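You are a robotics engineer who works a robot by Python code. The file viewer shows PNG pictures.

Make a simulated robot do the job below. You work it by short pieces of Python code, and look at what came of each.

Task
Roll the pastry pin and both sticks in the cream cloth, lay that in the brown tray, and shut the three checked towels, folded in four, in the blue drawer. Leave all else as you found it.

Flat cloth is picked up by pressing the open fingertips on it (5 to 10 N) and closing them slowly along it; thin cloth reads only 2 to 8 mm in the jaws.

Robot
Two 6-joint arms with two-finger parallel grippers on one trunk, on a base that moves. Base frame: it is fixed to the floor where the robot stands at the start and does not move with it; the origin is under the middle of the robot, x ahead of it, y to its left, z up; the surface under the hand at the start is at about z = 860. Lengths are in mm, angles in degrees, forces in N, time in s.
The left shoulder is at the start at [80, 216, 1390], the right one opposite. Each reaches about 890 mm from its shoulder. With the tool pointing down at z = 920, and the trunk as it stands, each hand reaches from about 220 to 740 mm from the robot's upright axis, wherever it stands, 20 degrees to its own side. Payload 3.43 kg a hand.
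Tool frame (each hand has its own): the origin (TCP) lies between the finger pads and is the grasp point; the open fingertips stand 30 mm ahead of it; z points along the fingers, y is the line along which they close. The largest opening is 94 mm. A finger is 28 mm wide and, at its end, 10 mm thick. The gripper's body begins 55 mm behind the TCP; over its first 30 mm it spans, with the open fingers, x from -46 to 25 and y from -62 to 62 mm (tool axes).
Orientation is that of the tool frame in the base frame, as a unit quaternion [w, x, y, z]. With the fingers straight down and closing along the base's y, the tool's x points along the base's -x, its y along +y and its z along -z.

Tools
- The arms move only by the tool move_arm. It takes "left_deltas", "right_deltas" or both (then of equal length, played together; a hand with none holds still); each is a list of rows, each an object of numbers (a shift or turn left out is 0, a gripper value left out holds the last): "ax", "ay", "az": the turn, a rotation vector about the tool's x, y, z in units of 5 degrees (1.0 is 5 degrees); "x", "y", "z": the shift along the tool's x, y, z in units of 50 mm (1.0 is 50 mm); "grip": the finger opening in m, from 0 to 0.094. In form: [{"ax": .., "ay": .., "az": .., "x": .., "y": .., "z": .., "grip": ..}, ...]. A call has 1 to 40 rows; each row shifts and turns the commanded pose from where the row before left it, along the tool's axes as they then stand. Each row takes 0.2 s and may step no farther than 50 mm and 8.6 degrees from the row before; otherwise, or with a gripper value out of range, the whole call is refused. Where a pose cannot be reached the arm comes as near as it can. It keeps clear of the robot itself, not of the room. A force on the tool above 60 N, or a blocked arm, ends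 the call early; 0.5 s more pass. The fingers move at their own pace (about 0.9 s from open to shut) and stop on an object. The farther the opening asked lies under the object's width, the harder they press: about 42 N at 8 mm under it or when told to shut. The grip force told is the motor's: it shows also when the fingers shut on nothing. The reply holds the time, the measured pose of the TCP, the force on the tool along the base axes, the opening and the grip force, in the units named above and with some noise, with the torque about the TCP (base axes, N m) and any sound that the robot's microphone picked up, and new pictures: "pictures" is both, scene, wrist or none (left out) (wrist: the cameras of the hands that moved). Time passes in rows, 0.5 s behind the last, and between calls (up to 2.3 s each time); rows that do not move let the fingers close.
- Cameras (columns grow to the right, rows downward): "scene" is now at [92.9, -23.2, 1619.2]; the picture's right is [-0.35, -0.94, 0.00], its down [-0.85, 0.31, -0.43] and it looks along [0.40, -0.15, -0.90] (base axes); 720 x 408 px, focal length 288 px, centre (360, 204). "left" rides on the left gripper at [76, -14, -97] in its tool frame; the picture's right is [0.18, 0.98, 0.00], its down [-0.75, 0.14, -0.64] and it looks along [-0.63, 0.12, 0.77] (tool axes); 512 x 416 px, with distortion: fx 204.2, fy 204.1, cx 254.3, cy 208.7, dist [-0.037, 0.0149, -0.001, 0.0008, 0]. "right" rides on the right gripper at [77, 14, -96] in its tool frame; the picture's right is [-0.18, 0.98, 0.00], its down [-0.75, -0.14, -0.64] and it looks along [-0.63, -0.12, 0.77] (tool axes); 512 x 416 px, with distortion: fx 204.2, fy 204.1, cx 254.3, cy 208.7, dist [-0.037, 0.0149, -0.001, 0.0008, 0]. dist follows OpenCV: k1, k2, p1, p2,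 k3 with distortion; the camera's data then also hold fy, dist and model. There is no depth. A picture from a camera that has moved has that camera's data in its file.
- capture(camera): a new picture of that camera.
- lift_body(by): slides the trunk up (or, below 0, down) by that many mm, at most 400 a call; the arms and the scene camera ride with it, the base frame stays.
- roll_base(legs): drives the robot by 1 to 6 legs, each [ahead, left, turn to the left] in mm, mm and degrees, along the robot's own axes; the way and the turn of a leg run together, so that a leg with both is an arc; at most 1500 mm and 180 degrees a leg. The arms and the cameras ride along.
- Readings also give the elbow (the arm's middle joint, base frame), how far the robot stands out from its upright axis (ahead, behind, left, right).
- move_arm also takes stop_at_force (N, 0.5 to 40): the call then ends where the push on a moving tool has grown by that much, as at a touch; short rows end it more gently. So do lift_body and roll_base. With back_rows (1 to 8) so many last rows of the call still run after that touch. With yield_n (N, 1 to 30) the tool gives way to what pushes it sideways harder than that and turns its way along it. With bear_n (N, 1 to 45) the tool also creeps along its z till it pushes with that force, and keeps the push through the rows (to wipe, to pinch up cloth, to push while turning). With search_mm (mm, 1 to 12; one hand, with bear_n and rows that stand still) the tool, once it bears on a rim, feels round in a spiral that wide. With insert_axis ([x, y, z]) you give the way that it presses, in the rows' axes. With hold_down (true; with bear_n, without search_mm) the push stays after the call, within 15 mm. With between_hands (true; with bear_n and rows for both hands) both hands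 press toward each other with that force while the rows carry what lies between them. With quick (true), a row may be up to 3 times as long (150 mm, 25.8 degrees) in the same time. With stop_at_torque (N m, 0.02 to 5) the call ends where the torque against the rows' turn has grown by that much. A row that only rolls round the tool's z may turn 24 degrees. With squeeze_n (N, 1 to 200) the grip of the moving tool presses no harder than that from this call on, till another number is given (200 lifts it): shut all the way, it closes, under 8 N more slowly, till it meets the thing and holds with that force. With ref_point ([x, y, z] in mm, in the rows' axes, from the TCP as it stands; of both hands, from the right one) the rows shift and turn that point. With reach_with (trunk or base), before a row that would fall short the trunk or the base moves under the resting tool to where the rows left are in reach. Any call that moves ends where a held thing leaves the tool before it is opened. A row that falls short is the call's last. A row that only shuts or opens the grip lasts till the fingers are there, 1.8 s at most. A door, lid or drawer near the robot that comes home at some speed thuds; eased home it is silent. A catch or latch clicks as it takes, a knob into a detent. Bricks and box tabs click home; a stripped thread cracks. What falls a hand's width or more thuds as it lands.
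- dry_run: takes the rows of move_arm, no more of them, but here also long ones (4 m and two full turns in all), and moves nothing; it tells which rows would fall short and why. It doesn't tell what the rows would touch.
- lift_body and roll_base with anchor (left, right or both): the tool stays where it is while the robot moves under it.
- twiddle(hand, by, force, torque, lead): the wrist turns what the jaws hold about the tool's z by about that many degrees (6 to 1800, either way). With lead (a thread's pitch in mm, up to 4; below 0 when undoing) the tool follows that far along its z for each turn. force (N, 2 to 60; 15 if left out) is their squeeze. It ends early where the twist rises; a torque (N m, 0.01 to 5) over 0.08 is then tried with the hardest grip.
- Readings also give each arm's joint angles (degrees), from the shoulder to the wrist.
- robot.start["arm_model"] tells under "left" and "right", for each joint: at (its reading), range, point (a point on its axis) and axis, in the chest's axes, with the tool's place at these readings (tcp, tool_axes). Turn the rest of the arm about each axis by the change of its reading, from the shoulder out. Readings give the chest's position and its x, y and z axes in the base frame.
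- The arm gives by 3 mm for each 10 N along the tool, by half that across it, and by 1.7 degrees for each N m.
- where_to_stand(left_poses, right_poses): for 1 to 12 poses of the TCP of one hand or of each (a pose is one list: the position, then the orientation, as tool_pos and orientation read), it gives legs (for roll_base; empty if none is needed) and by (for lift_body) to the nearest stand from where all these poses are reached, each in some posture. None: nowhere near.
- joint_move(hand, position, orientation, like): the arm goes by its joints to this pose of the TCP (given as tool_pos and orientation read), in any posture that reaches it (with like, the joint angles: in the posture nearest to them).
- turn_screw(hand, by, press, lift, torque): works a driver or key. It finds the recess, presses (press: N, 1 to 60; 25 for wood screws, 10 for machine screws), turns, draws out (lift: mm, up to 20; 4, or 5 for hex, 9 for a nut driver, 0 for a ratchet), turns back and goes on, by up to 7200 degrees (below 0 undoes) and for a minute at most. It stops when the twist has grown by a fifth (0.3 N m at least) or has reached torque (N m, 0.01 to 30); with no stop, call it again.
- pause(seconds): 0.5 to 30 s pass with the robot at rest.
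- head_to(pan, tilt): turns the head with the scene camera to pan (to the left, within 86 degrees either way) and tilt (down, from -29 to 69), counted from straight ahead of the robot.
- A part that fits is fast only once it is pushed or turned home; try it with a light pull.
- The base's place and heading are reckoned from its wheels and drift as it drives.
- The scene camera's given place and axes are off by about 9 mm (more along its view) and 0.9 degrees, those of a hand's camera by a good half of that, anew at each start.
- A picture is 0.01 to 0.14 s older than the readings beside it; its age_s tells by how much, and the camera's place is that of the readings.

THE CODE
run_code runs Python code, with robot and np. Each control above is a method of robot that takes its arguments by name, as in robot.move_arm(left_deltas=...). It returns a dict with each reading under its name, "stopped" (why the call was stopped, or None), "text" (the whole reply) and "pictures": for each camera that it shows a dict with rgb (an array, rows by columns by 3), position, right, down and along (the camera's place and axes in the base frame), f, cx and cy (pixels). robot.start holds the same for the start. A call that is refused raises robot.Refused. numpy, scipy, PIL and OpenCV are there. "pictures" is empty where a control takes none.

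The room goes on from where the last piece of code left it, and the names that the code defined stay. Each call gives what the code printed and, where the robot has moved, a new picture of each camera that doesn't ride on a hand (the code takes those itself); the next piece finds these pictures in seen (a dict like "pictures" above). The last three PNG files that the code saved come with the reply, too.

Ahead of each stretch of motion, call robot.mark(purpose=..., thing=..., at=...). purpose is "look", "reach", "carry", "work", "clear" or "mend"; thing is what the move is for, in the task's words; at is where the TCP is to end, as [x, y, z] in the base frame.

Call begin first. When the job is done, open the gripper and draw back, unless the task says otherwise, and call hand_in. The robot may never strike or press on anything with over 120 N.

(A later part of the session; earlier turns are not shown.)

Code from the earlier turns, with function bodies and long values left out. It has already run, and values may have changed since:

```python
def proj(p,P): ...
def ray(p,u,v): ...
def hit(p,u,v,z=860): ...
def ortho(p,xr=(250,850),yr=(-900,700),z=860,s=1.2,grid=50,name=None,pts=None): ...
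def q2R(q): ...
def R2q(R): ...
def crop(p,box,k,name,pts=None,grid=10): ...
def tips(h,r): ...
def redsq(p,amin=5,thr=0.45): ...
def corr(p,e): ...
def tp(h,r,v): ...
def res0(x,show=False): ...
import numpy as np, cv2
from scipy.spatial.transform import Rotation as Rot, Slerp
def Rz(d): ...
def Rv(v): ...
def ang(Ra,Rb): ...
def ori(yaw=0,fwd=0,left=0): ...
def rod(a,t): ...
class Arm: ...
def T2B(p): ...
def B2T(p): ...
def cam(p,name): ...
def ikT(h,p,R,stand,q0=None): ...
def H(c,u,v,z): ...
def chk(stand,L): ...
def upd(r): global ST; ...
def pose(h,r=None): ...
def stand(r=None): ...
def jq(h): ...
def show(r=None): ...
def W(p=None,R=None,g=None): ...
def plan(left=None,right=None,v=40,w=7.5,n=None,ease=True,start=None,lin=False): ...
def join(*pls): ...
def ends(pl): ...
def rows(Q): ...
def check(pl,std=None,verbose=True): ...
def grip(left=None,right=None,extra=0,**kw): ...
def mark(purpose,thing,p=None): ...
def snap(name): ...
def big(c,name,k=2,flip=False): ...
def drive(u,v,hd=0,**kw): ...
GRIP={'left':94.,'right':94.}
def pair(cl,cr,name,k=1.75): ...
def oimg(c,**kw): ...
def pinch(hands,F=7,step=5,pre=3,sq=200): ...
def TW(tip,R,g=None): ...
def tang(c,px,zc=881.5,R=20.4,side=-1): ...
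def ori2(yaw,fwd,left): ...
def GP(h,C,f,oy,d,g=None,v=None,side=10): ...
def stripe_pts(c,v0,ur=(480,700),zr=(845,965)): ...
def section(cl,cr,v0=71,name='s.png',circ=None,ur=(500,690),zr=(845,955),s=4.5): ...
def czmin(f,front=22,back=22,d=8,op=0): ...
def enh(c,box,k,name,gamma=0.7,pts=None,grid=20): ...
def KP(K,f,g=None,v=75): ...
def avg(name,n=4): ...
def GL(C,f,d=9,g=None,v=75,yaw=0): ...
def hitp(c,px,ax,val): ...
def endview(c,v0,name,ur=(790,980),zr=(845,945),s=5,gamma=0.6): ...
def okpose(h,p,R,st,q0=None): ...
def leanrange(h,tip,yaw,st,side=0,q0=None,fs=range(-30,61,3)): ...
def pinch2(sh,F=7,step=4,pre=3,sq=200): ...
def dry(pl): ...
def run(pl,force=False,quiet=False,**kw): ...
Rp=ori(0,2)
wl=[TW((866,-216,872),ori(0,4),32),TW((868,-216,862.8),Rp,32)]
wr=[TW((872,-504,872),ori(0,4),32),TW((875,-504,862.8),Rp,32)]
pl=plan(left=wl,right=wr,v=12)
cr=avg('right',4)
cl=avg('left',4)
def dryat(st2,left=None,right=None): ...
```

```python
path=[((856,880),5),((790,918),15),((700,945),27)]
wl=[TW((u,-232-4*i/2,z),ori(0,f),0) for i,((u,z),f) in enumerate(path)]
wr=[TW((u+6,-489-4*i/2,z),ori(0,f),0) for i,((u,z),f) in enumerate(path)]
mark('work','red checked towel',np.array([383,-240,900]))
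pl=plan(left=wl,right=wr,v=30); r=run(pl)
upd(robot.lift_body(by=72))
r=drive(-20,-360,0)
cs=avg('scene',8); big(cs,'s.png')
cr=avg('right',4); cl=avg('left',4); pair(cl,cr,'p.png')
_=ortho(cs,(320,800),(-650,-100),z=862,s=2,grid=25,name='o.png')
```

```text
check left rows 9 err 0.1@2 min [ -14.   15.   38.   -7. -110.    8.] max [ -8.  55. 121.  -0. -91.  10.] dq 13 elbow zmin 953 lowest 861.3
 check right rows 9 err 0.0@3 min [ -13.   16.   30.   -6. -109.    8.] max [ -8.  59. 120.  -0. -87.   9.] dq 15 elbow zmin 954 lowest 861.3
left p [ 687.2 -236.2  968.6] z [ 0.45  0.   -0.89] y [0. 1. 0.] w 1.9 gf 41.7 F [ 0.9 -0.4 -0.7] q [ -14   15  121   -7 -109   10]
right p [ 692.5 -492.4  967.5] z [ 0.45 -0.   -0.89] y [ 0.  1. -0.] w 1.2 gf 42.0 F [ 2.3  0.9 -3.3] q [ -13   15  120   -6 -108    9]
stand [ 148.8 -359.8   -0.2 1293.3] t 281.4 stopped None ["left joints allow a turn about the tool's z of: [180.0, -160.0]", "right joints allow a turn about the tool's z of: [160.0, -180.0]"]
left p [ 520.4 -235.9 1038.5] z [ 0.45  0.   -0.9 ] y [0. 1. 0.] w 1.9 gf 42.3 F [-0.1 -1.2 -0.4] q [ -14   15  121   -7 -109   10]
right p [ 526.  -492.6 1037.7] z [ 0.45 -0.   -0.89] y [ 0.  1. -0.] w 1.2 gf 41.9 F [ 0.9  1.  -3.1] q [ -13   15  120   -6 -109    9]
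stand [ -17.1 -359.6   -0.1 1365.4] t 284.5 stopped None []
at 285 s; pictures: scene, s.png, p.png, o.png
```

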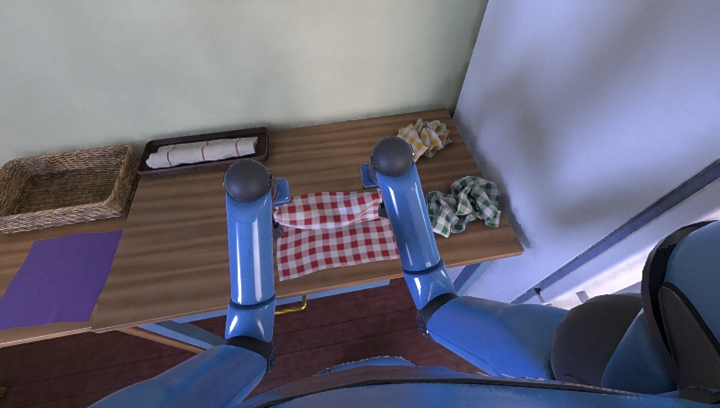

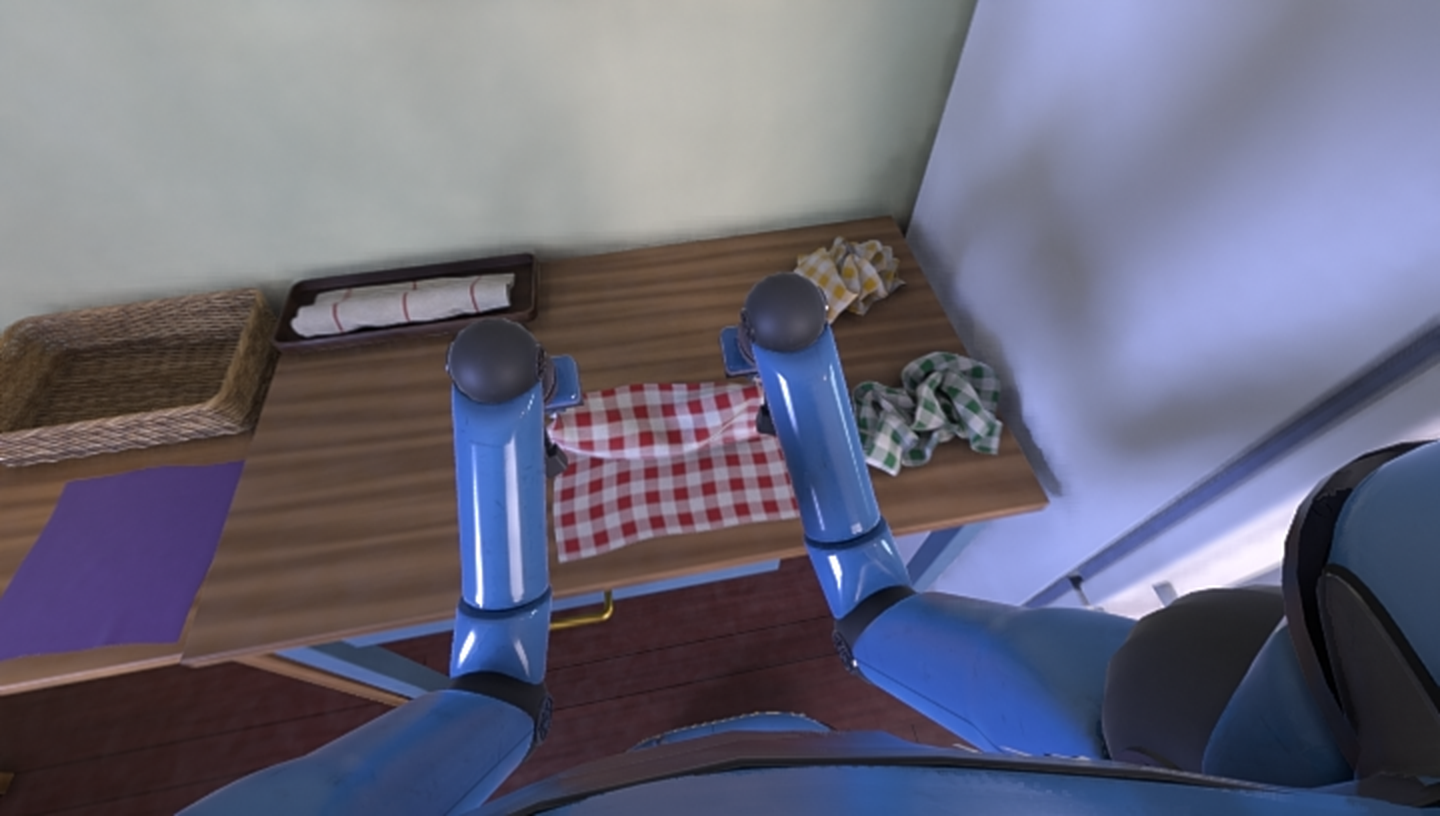

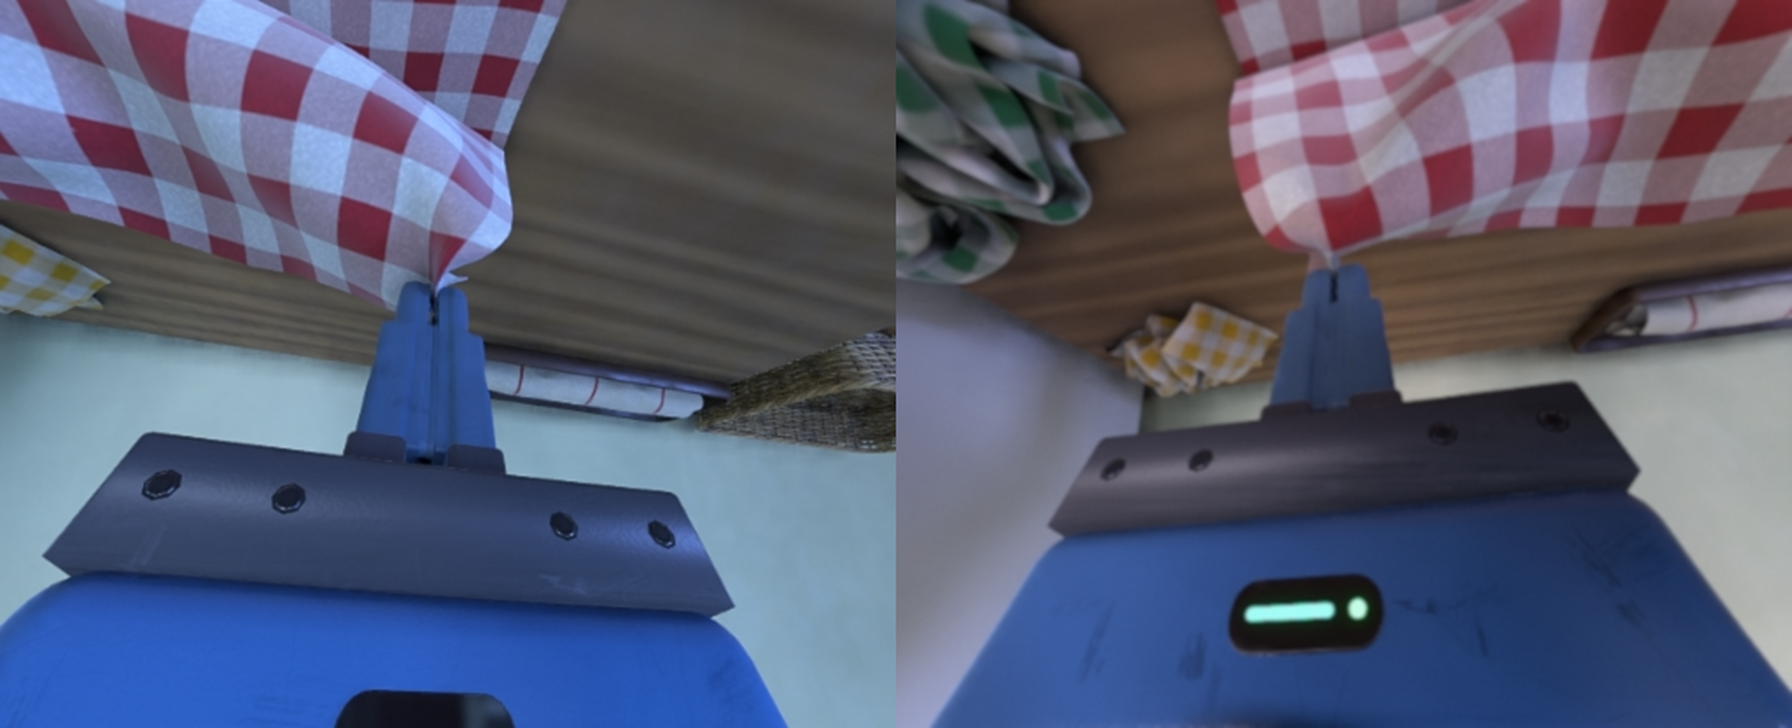

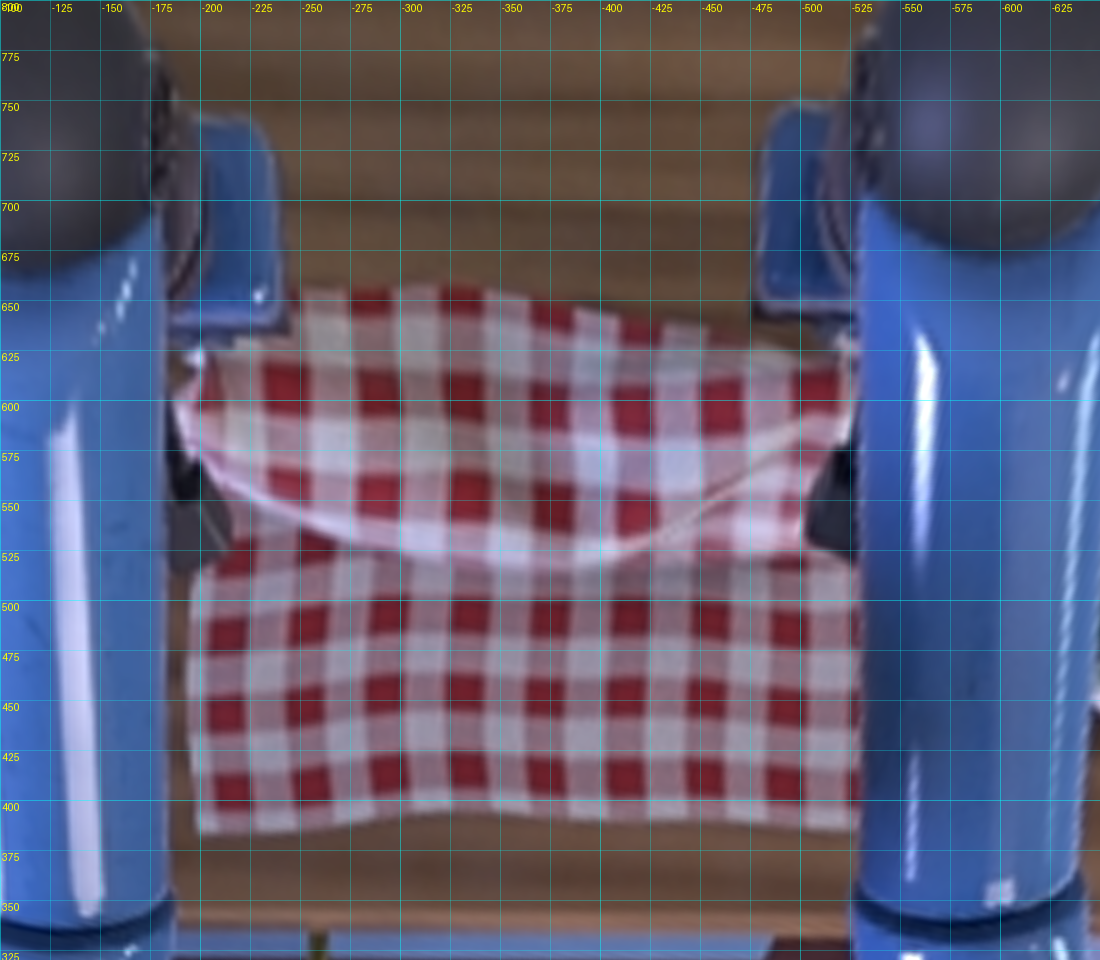

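```python
st=stand()
for st2 in [st,(-80,-360,0,1365),(-140,-360,0,1365),(-80,-360,0,1300)]:
    for f in (60,75,90):
        L=[TW((500,-238,990),ori(0,f)),TW((410,-240,885),ori(0,f))]; Rr=[TW((505,-495,990),ori(0,f)),TW((412,-496,885),ori(0,f))]
        print(np.round(st2),f,dryat(st2,L,Rr)[:230])
```

```text
[ -17. -360.   -0. 1365.] 60 every row is in reach
[ -17. -360.   -0. 1365.] 75 every row is in reach
[ -17. -360.   -0. 1365.] 90 every row is in reach
[ -80 -360    0 1365] 60 every row is in reach
[ -80 -360    0 1365] 75 every row is in reach
[ -80 -360    0 1365] 90 every row is in reach
[-140 -360    0 1365] 60 every row is in reach
[-140 -360    0 1365] 75 every row is in reach
[-140 -360    0 1365] 90 every row is in reach
[ -80 -360    0 1300] 60 every row is in reach
[ -80 -360    0 1300] 75 every row is in reach
[ -80 -360    0 1300] 90 every row is in reach
at 285 s; pictures: scene
```

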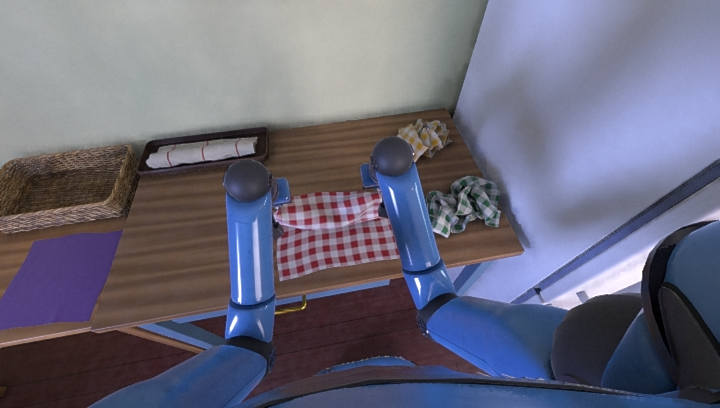

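```python
path=[((520,1012),45),((505,1010),65),((485,1000),85)]
wl=[TW((u,-236+i*1.0,z),ori(0,f),0) for i,((u,z),f) in enumerate(path)]
wr=[TW((u+4,-494-i*1.5,z),ori(0,f),0) for i,((u,z),f) in enumerate(path)]
pl=plan(left=wl,right=wr,v=25,w=7); r=run(pl)
cs=avg('scene',8); _=enh(cs,(220,130,480,320),5,'es.png')
cr=avg('right',4); cl=avg('left',4); pair(cl,cr,'p.png')
```

```text
check left rows 10 err 0.1@7 min [ -25.  -24.  120.  -66. -109.   10.] max [-14.  14. 131.  -7. -28.  65.] dq 15 elbow zmin 1002 lowest 911.4
 check right rows 10 err 0.1@10 min [ -22.  -24.  120.  -62. -108.    9.] max [-13.  15. 131.  -6. -25.  62.] dq 15 elbow zmin 1002 lowest 911.4
left p [ 452.  -233.3 1004.5] z [ 1.    0.   -0.08] y [0. 1. 0.] w 1.9 gf 42.3 F [ 0.9  1.1 -1.7] q [-25 -24 121 -65 -28  65]
right p [ 455.6 -496.7 1004.3] z [ 1.   -0.   -0.09] y [0. 1. 0.] w 1.2 gf 42.4 F [-1.  -1.1 -5.3] q [-22 -24 121 -62 -26  61]
stand [ -22.  -359.6   -0.1 1365.4] t 288.5 stopped None ["left joints allow a turn about the tool's z of: [230.0, -100.0]", "right joints allow a turn about the tool's z of: [110.0, -230.0]"]
at 289 s; pictures: scene, es.png, p.png
```

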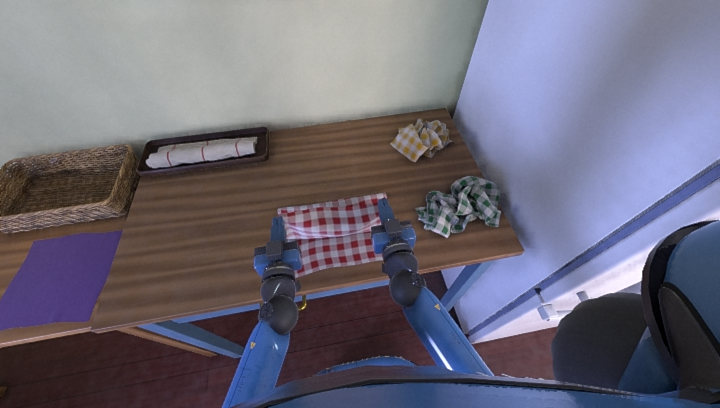

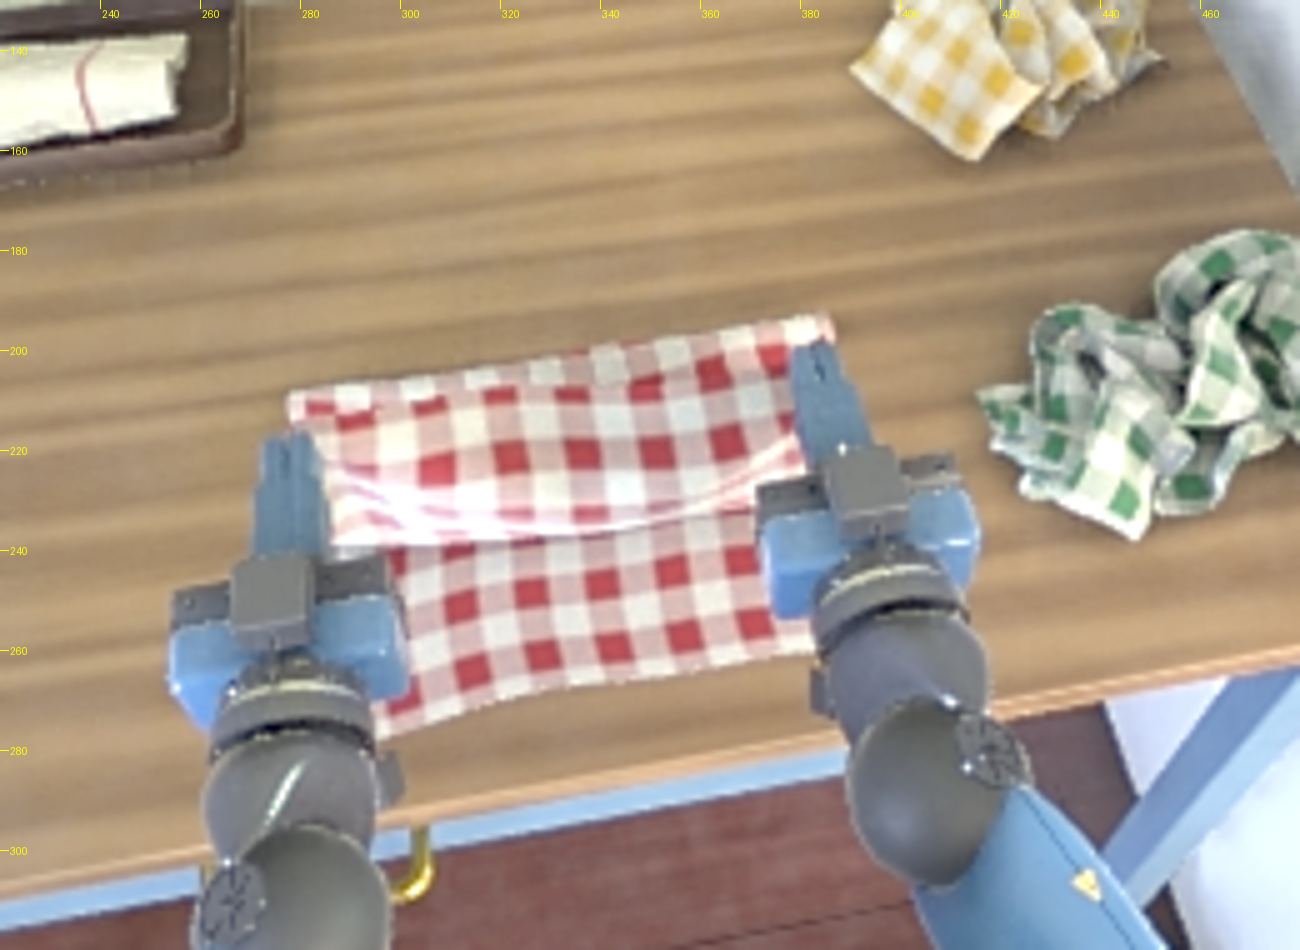

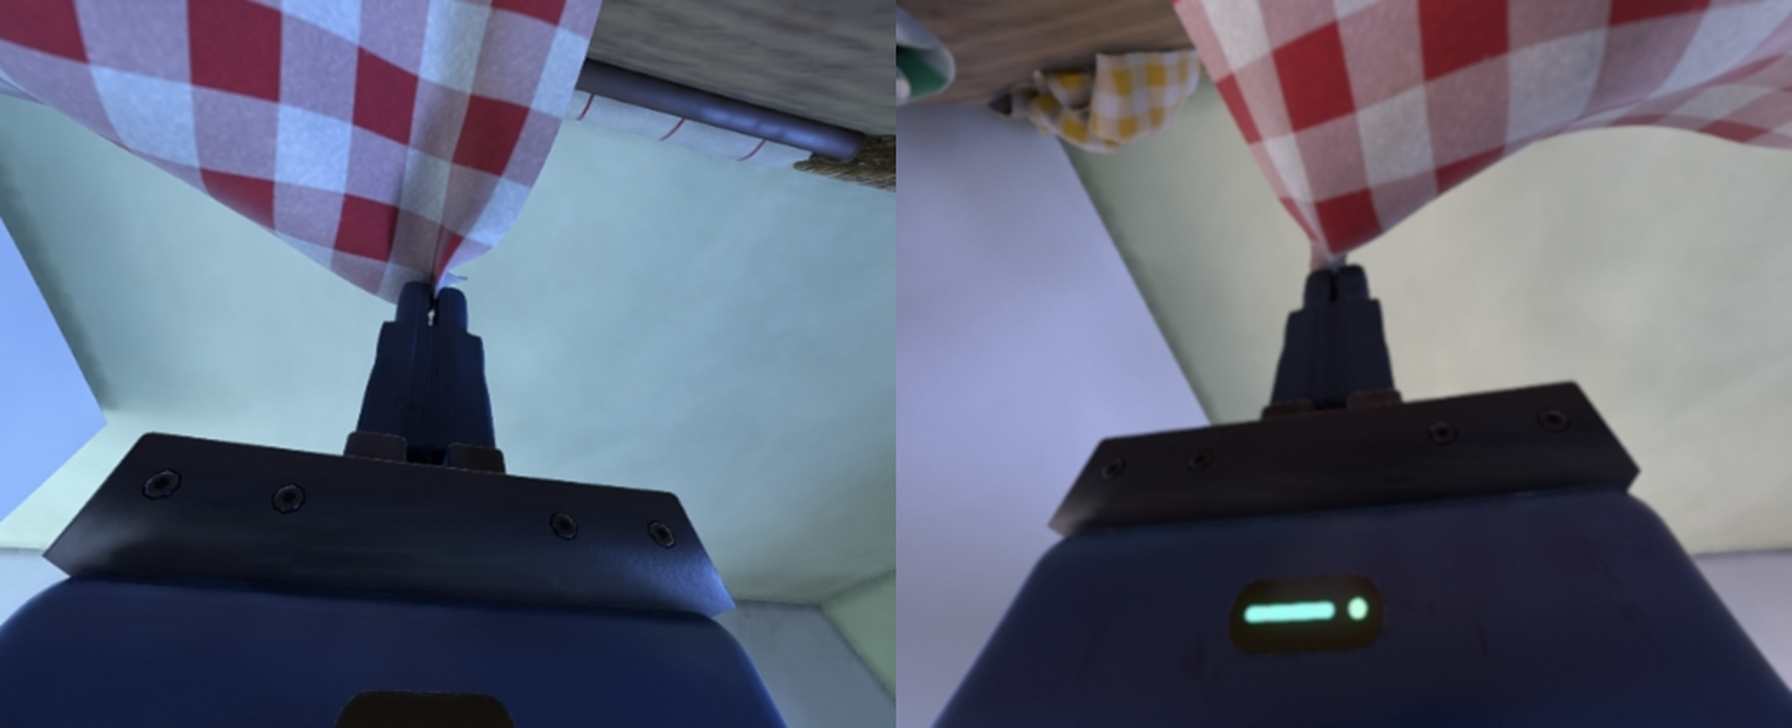

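```python
cs=avg('scene',12)
_=ortho(cs,(330,700),(-600,-130),z=865,s=2.6,grid=25,name='o.png')
cl=avg('left',6); cr=avg('right',6)
big(cl,'l.png'); big(cr,'r.png'); print(cs['position'])
```

```text
[  83.71374052 -369.74630999 1606.5808463 ]
at 289 s; pictures: o.png, l.png, r.png
```

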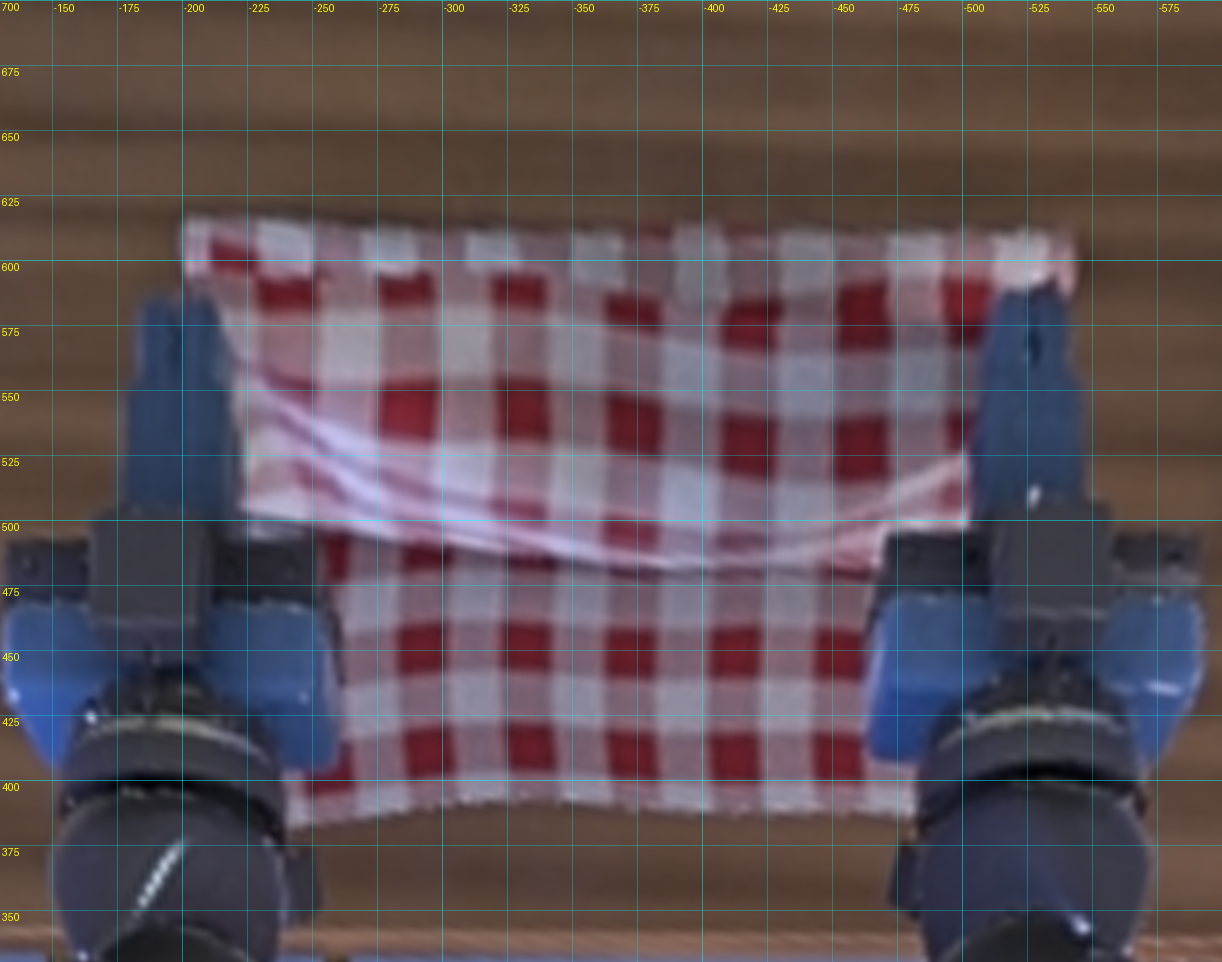

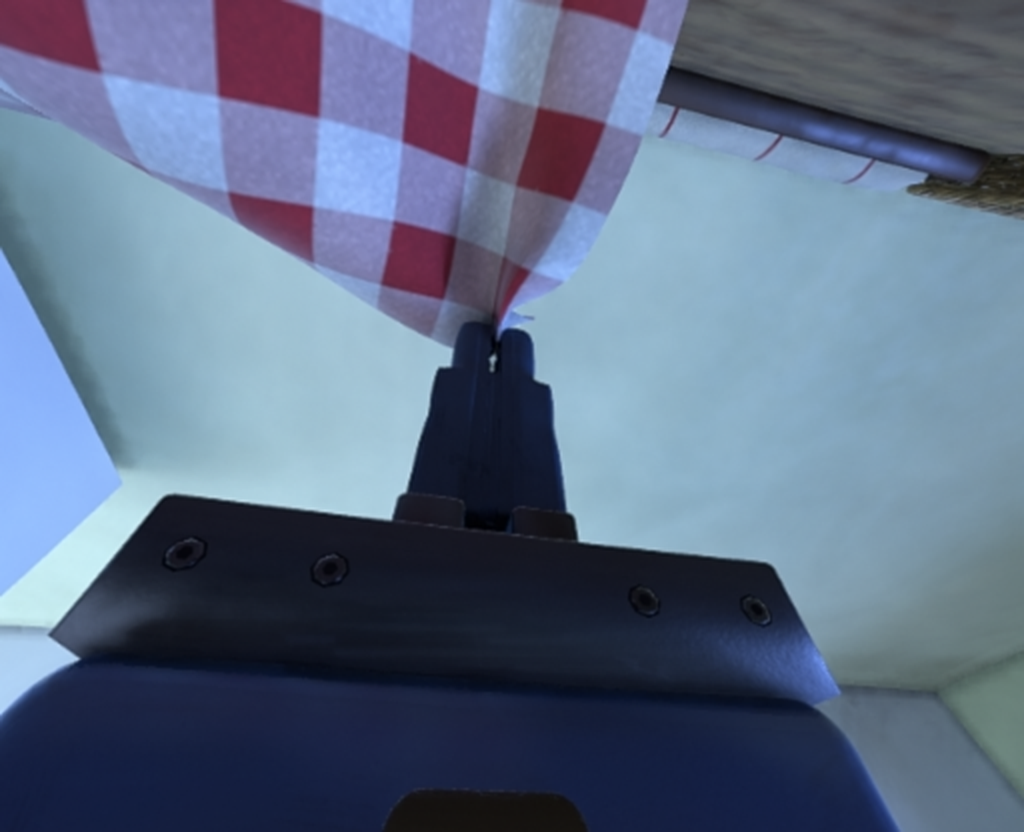

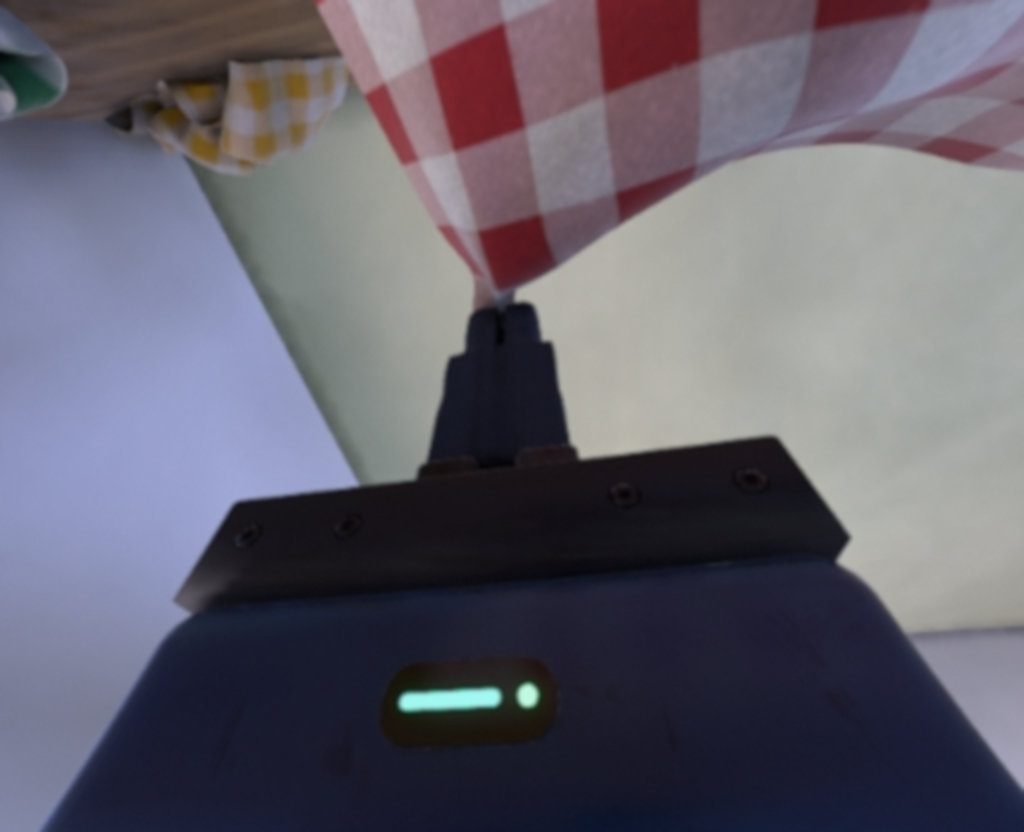

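```python
path=[((545,1070),82),((615,1120),80),((655,1098),80)]
wl=[TW((u,-234,z),ori(0,f),0) for (u,z),f in path]
wr=[TW((u+3,-497,z),ori(0,f),0) for (u,z),f in path]
pl=plan(left=wl,right=wr,v=28,w=7); r=run(pl)
cs=avg('scene',8); _=enh(cs,(220,110,480,320),5,'es.png')
cr=avg('right',4); cl=avg('left',4); pair(cl,cr,'p.png')
_=ortho(cs,(330,750),(-600,-130),z=862,s=2.2,grid=25,name='o.png')
```

```text
check left rows 10 err 0.0@3 min [-25. -23. 113. -66. -48.  17.] max [-14.   7. 126. -20. -28.  65.] dq 10 elbow zmin 1002 lowest 912.6
 check right rows 10 err 0.0@3 min [-22. -23. 113. -62. -47.  15.] max [-12.   8. 126. -18. -25.  61.] dq 11 elbow zmin 1002 lowest 913.1
left p [ 625.8 -233.5 1102.9] z [ 0.99 -0.   -0.17] y [-0.  1. -0.] w 1.9 gf 42.1 F [ 0.9 -0.2 -0.8] q [-14   7 113 -20 -42  18]
right p [ 628.8 -496.6 1103.3] z [ 0.98  0.01 -0.17] y [-0.01  1.    0.  ] w 1.2 gf 42.4 F [-0.9 -1.7 -5.4] q [-12   8 113 -17 -42  15]
stand [ -21.7 -359.5   -0.1 1365.4] t 291.0 stopped None ["left joints allow a turn about the tool's z of: [190.0, -150.0]", "right joints allow a turn about the tool's z of: [150.0, -180.0]"]
at 292 s; pictures: scene, es.png, p.png, o.png
```

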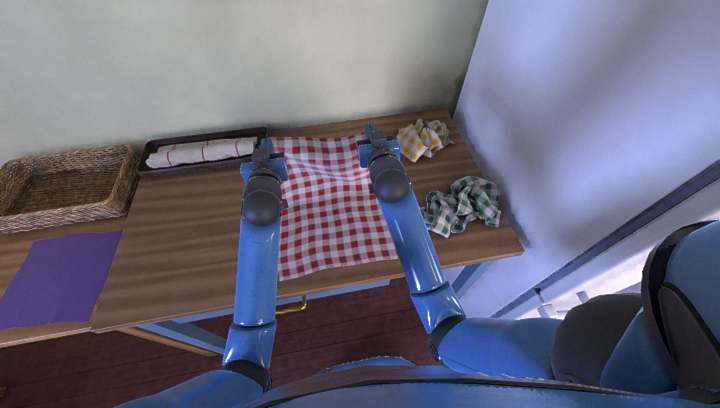

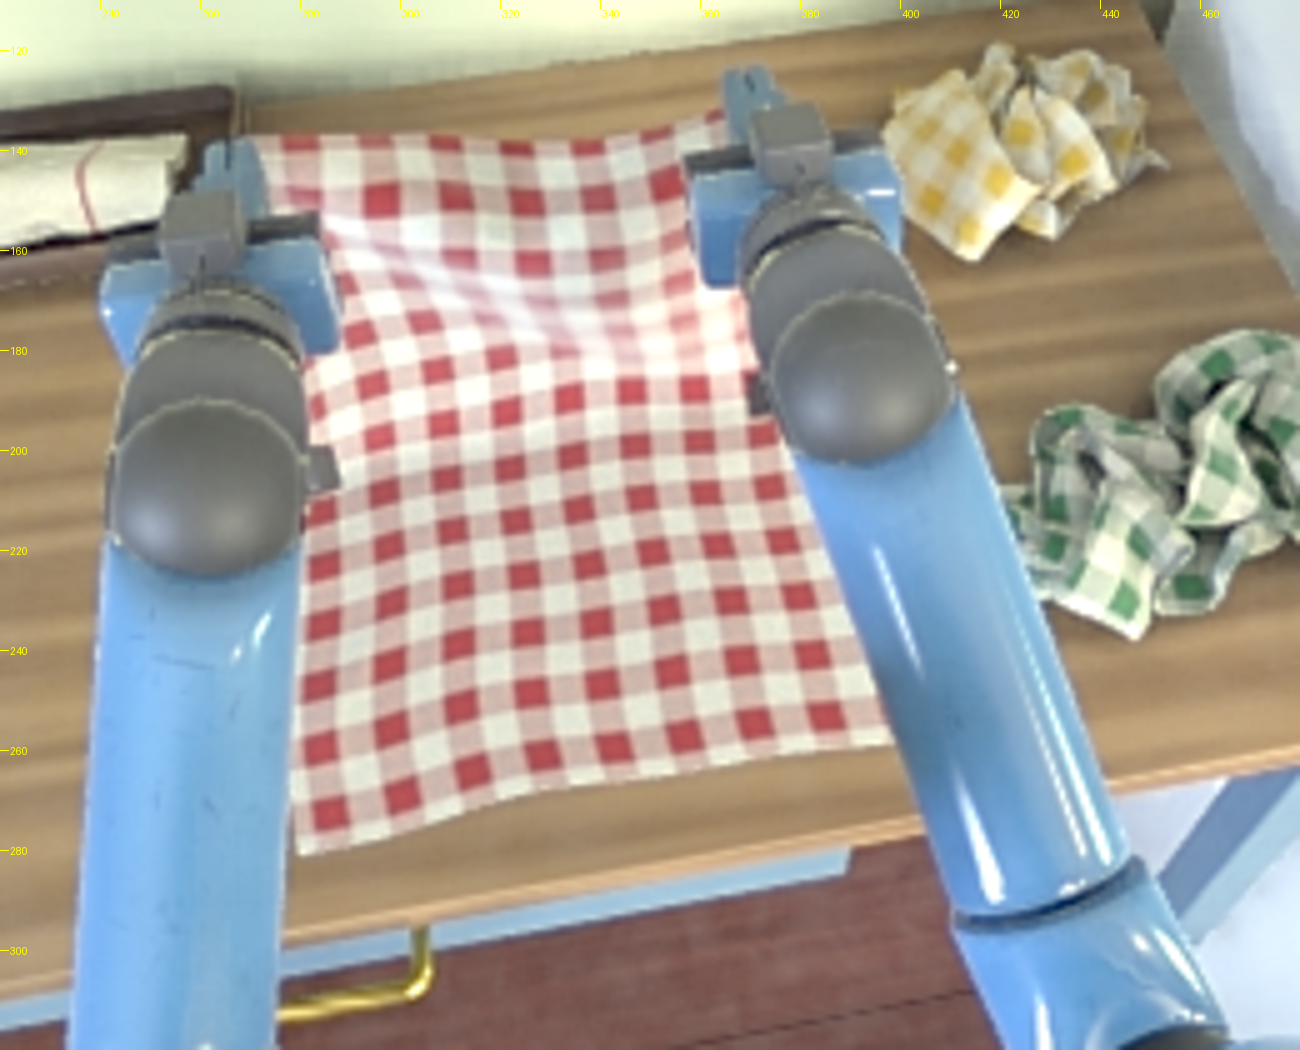

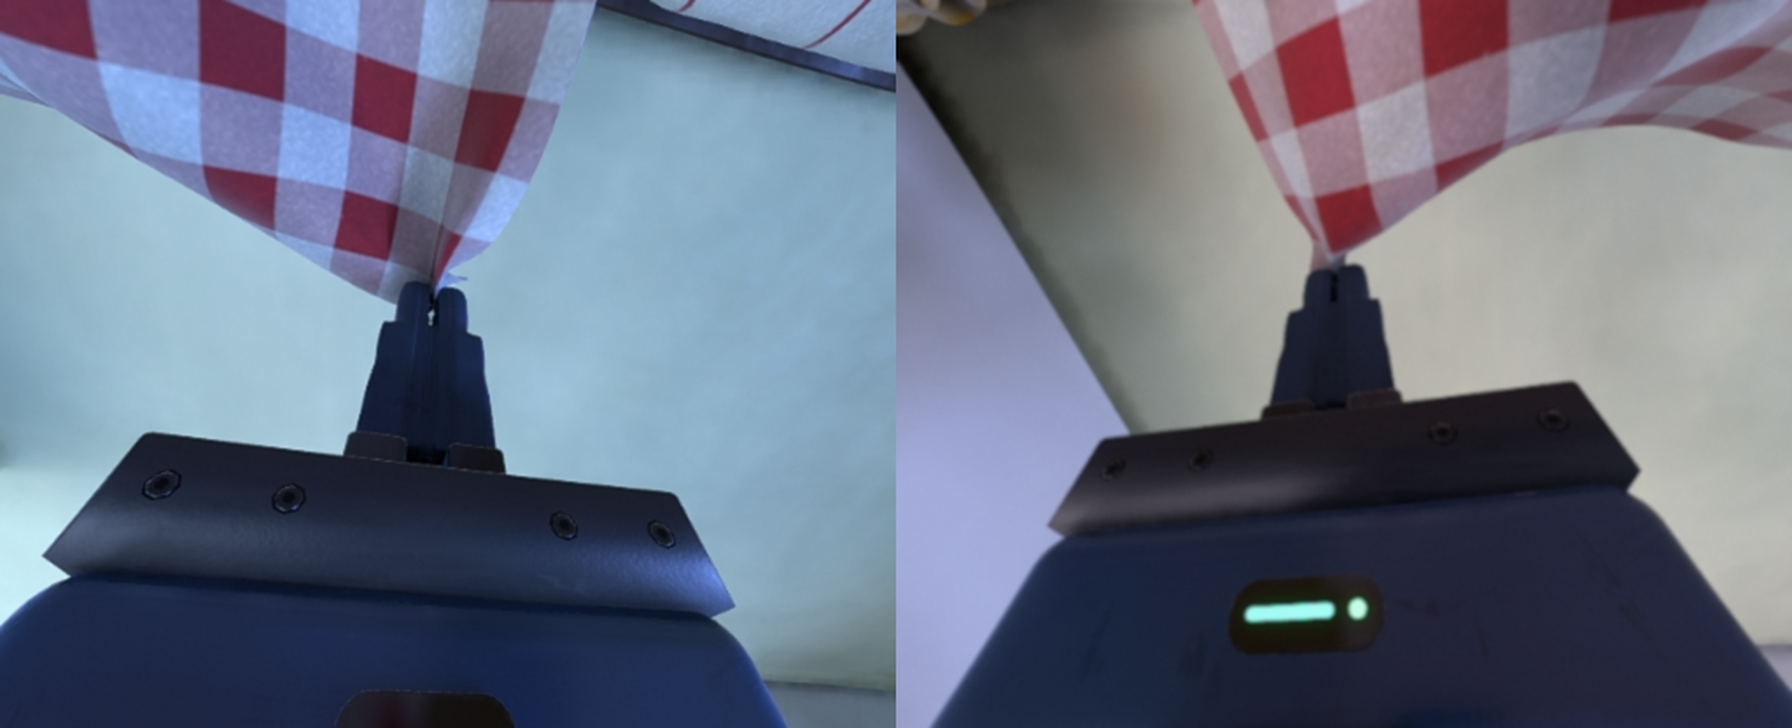

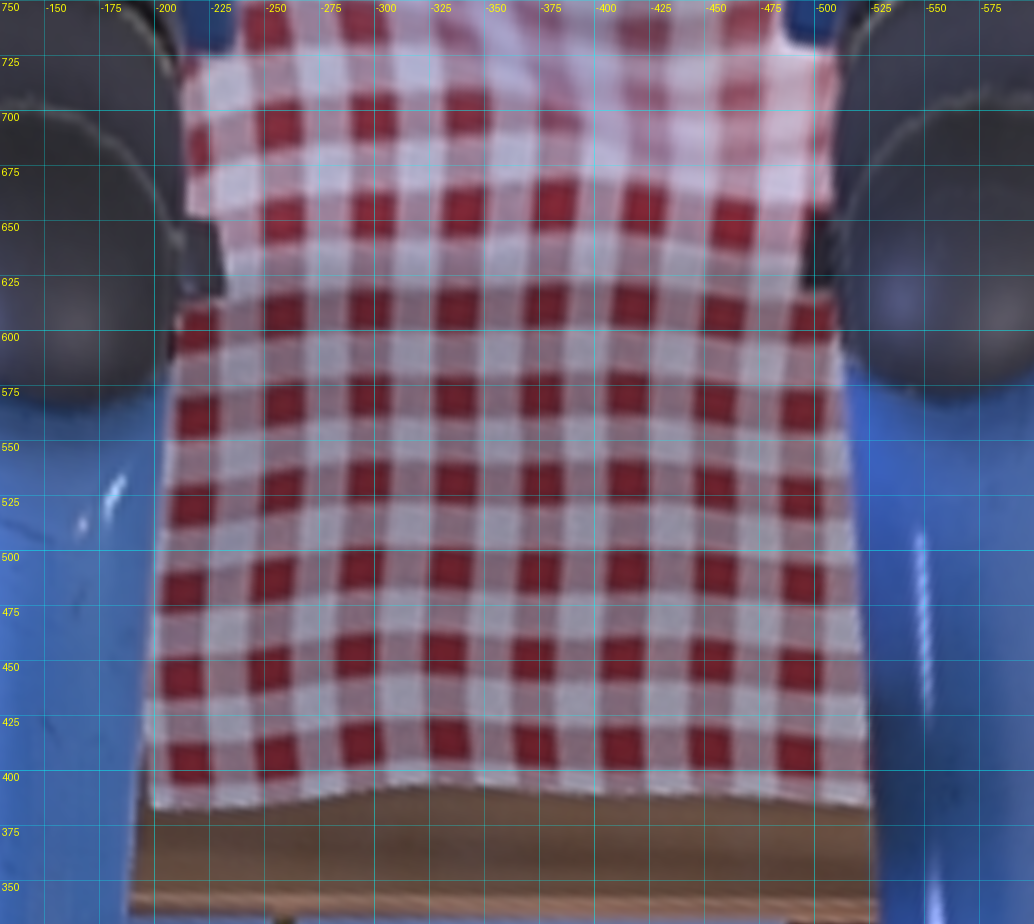

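```python
path=[((620,1072),84),((555,1008),88),((490,945),90),((455,915),90)]
wl=[TW((u,-234,z),ori(0,f),0) for (u,z),f in path]
wr=[TW((u+2,-497,z),ori(0,f),0) for (u,z),f in path]
pl=plan(left=wl,right=wr,v=24,w=7)
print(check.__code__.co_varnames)
for w in wl[-2:]:
    p,R=w[:2]; print('cam',p+R@np.array([76,-14,-97]))
```

```text
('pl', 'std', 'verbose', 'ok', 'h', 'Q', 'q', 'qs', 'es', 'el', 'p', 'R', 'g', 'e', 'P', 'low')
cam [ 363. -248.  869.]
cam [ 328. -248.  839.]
at 292 s; pictures: none, as the robot has not moved
```

```python
def camclear(pl):
    m=1e9
    for h,Q in pl.items():
        for p,R,g in Q:
            c=p+R@np.array([76,-14 if h=='left' else 14,-97])
            d=np.hypot(max(341-c[0],0),max(c[2]-860,0)); m=min(m,d)
    return m
path=[((620,1072),78),((555,1008),73),((490,945),68),((455,914),66)]
wl=[TW((u,-234,z),ori(0,f),0) for (u,z),f in path]
wr=[TW((u+2,-497,z),ori(0,f),0) for (u,z),f in path]
pl=plan(left=wl,right=wr,v=22,w=7); print(camclear(pl)); r=run(pl)
cs=avg('scene',8); _=enh(cs,(230,170,450,320),6,'es.png')
cr=avg('right',4); cl=avg('left',4); pair(cl,cr,'p.png')
_=ortho(cs,(330,700),(-600,-130),z=865,s=2.4,grid=25,name='o.png')
```

```text
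47.63543665595086
 check left rows 14 err 0.2@14 min [-26. -25. 113. -41. -43.  18.] max [-14.   7. 120. -20. -38.  45.] dq 3 elbow zmin 1001 lowest 874.3
 check right rows 14 err 0.2@14 min [-23. -25. 113. -37. -42.  15.] max [-12.   8. 120. -17. -36.  41.] dq 3 elbow zmin 1001 lowest 874.3
left p [ 426.3 -234.2  927.1] z [ 0.91  0.   -0.41] y [-0.  1.  0.] w 1.9 gf 41.5 F [ 3.2  0.5 -0.9] q [-26 -25 120 -41 -39  45]
right p [ 429.4 -496.7  926.3] z [ 0.92 -0.   -0.4 ] y [0. 1. 0.] w 1.2 gf 42.5 F [ 0.4 -0.8 -5.2] q [-23 -25 119 -38 -36  42]
stand [ -22.4 -359.6   -0.1 1365.4] t 295.5 stopped None ["left joints allow a turn about the tool's z of: [210.0, -120.0]", "right joints allow a turn about the tool's z of: [130.0, -210.0]"]
at 296 s; pictures: scene, es.png, p.png, o.png
```

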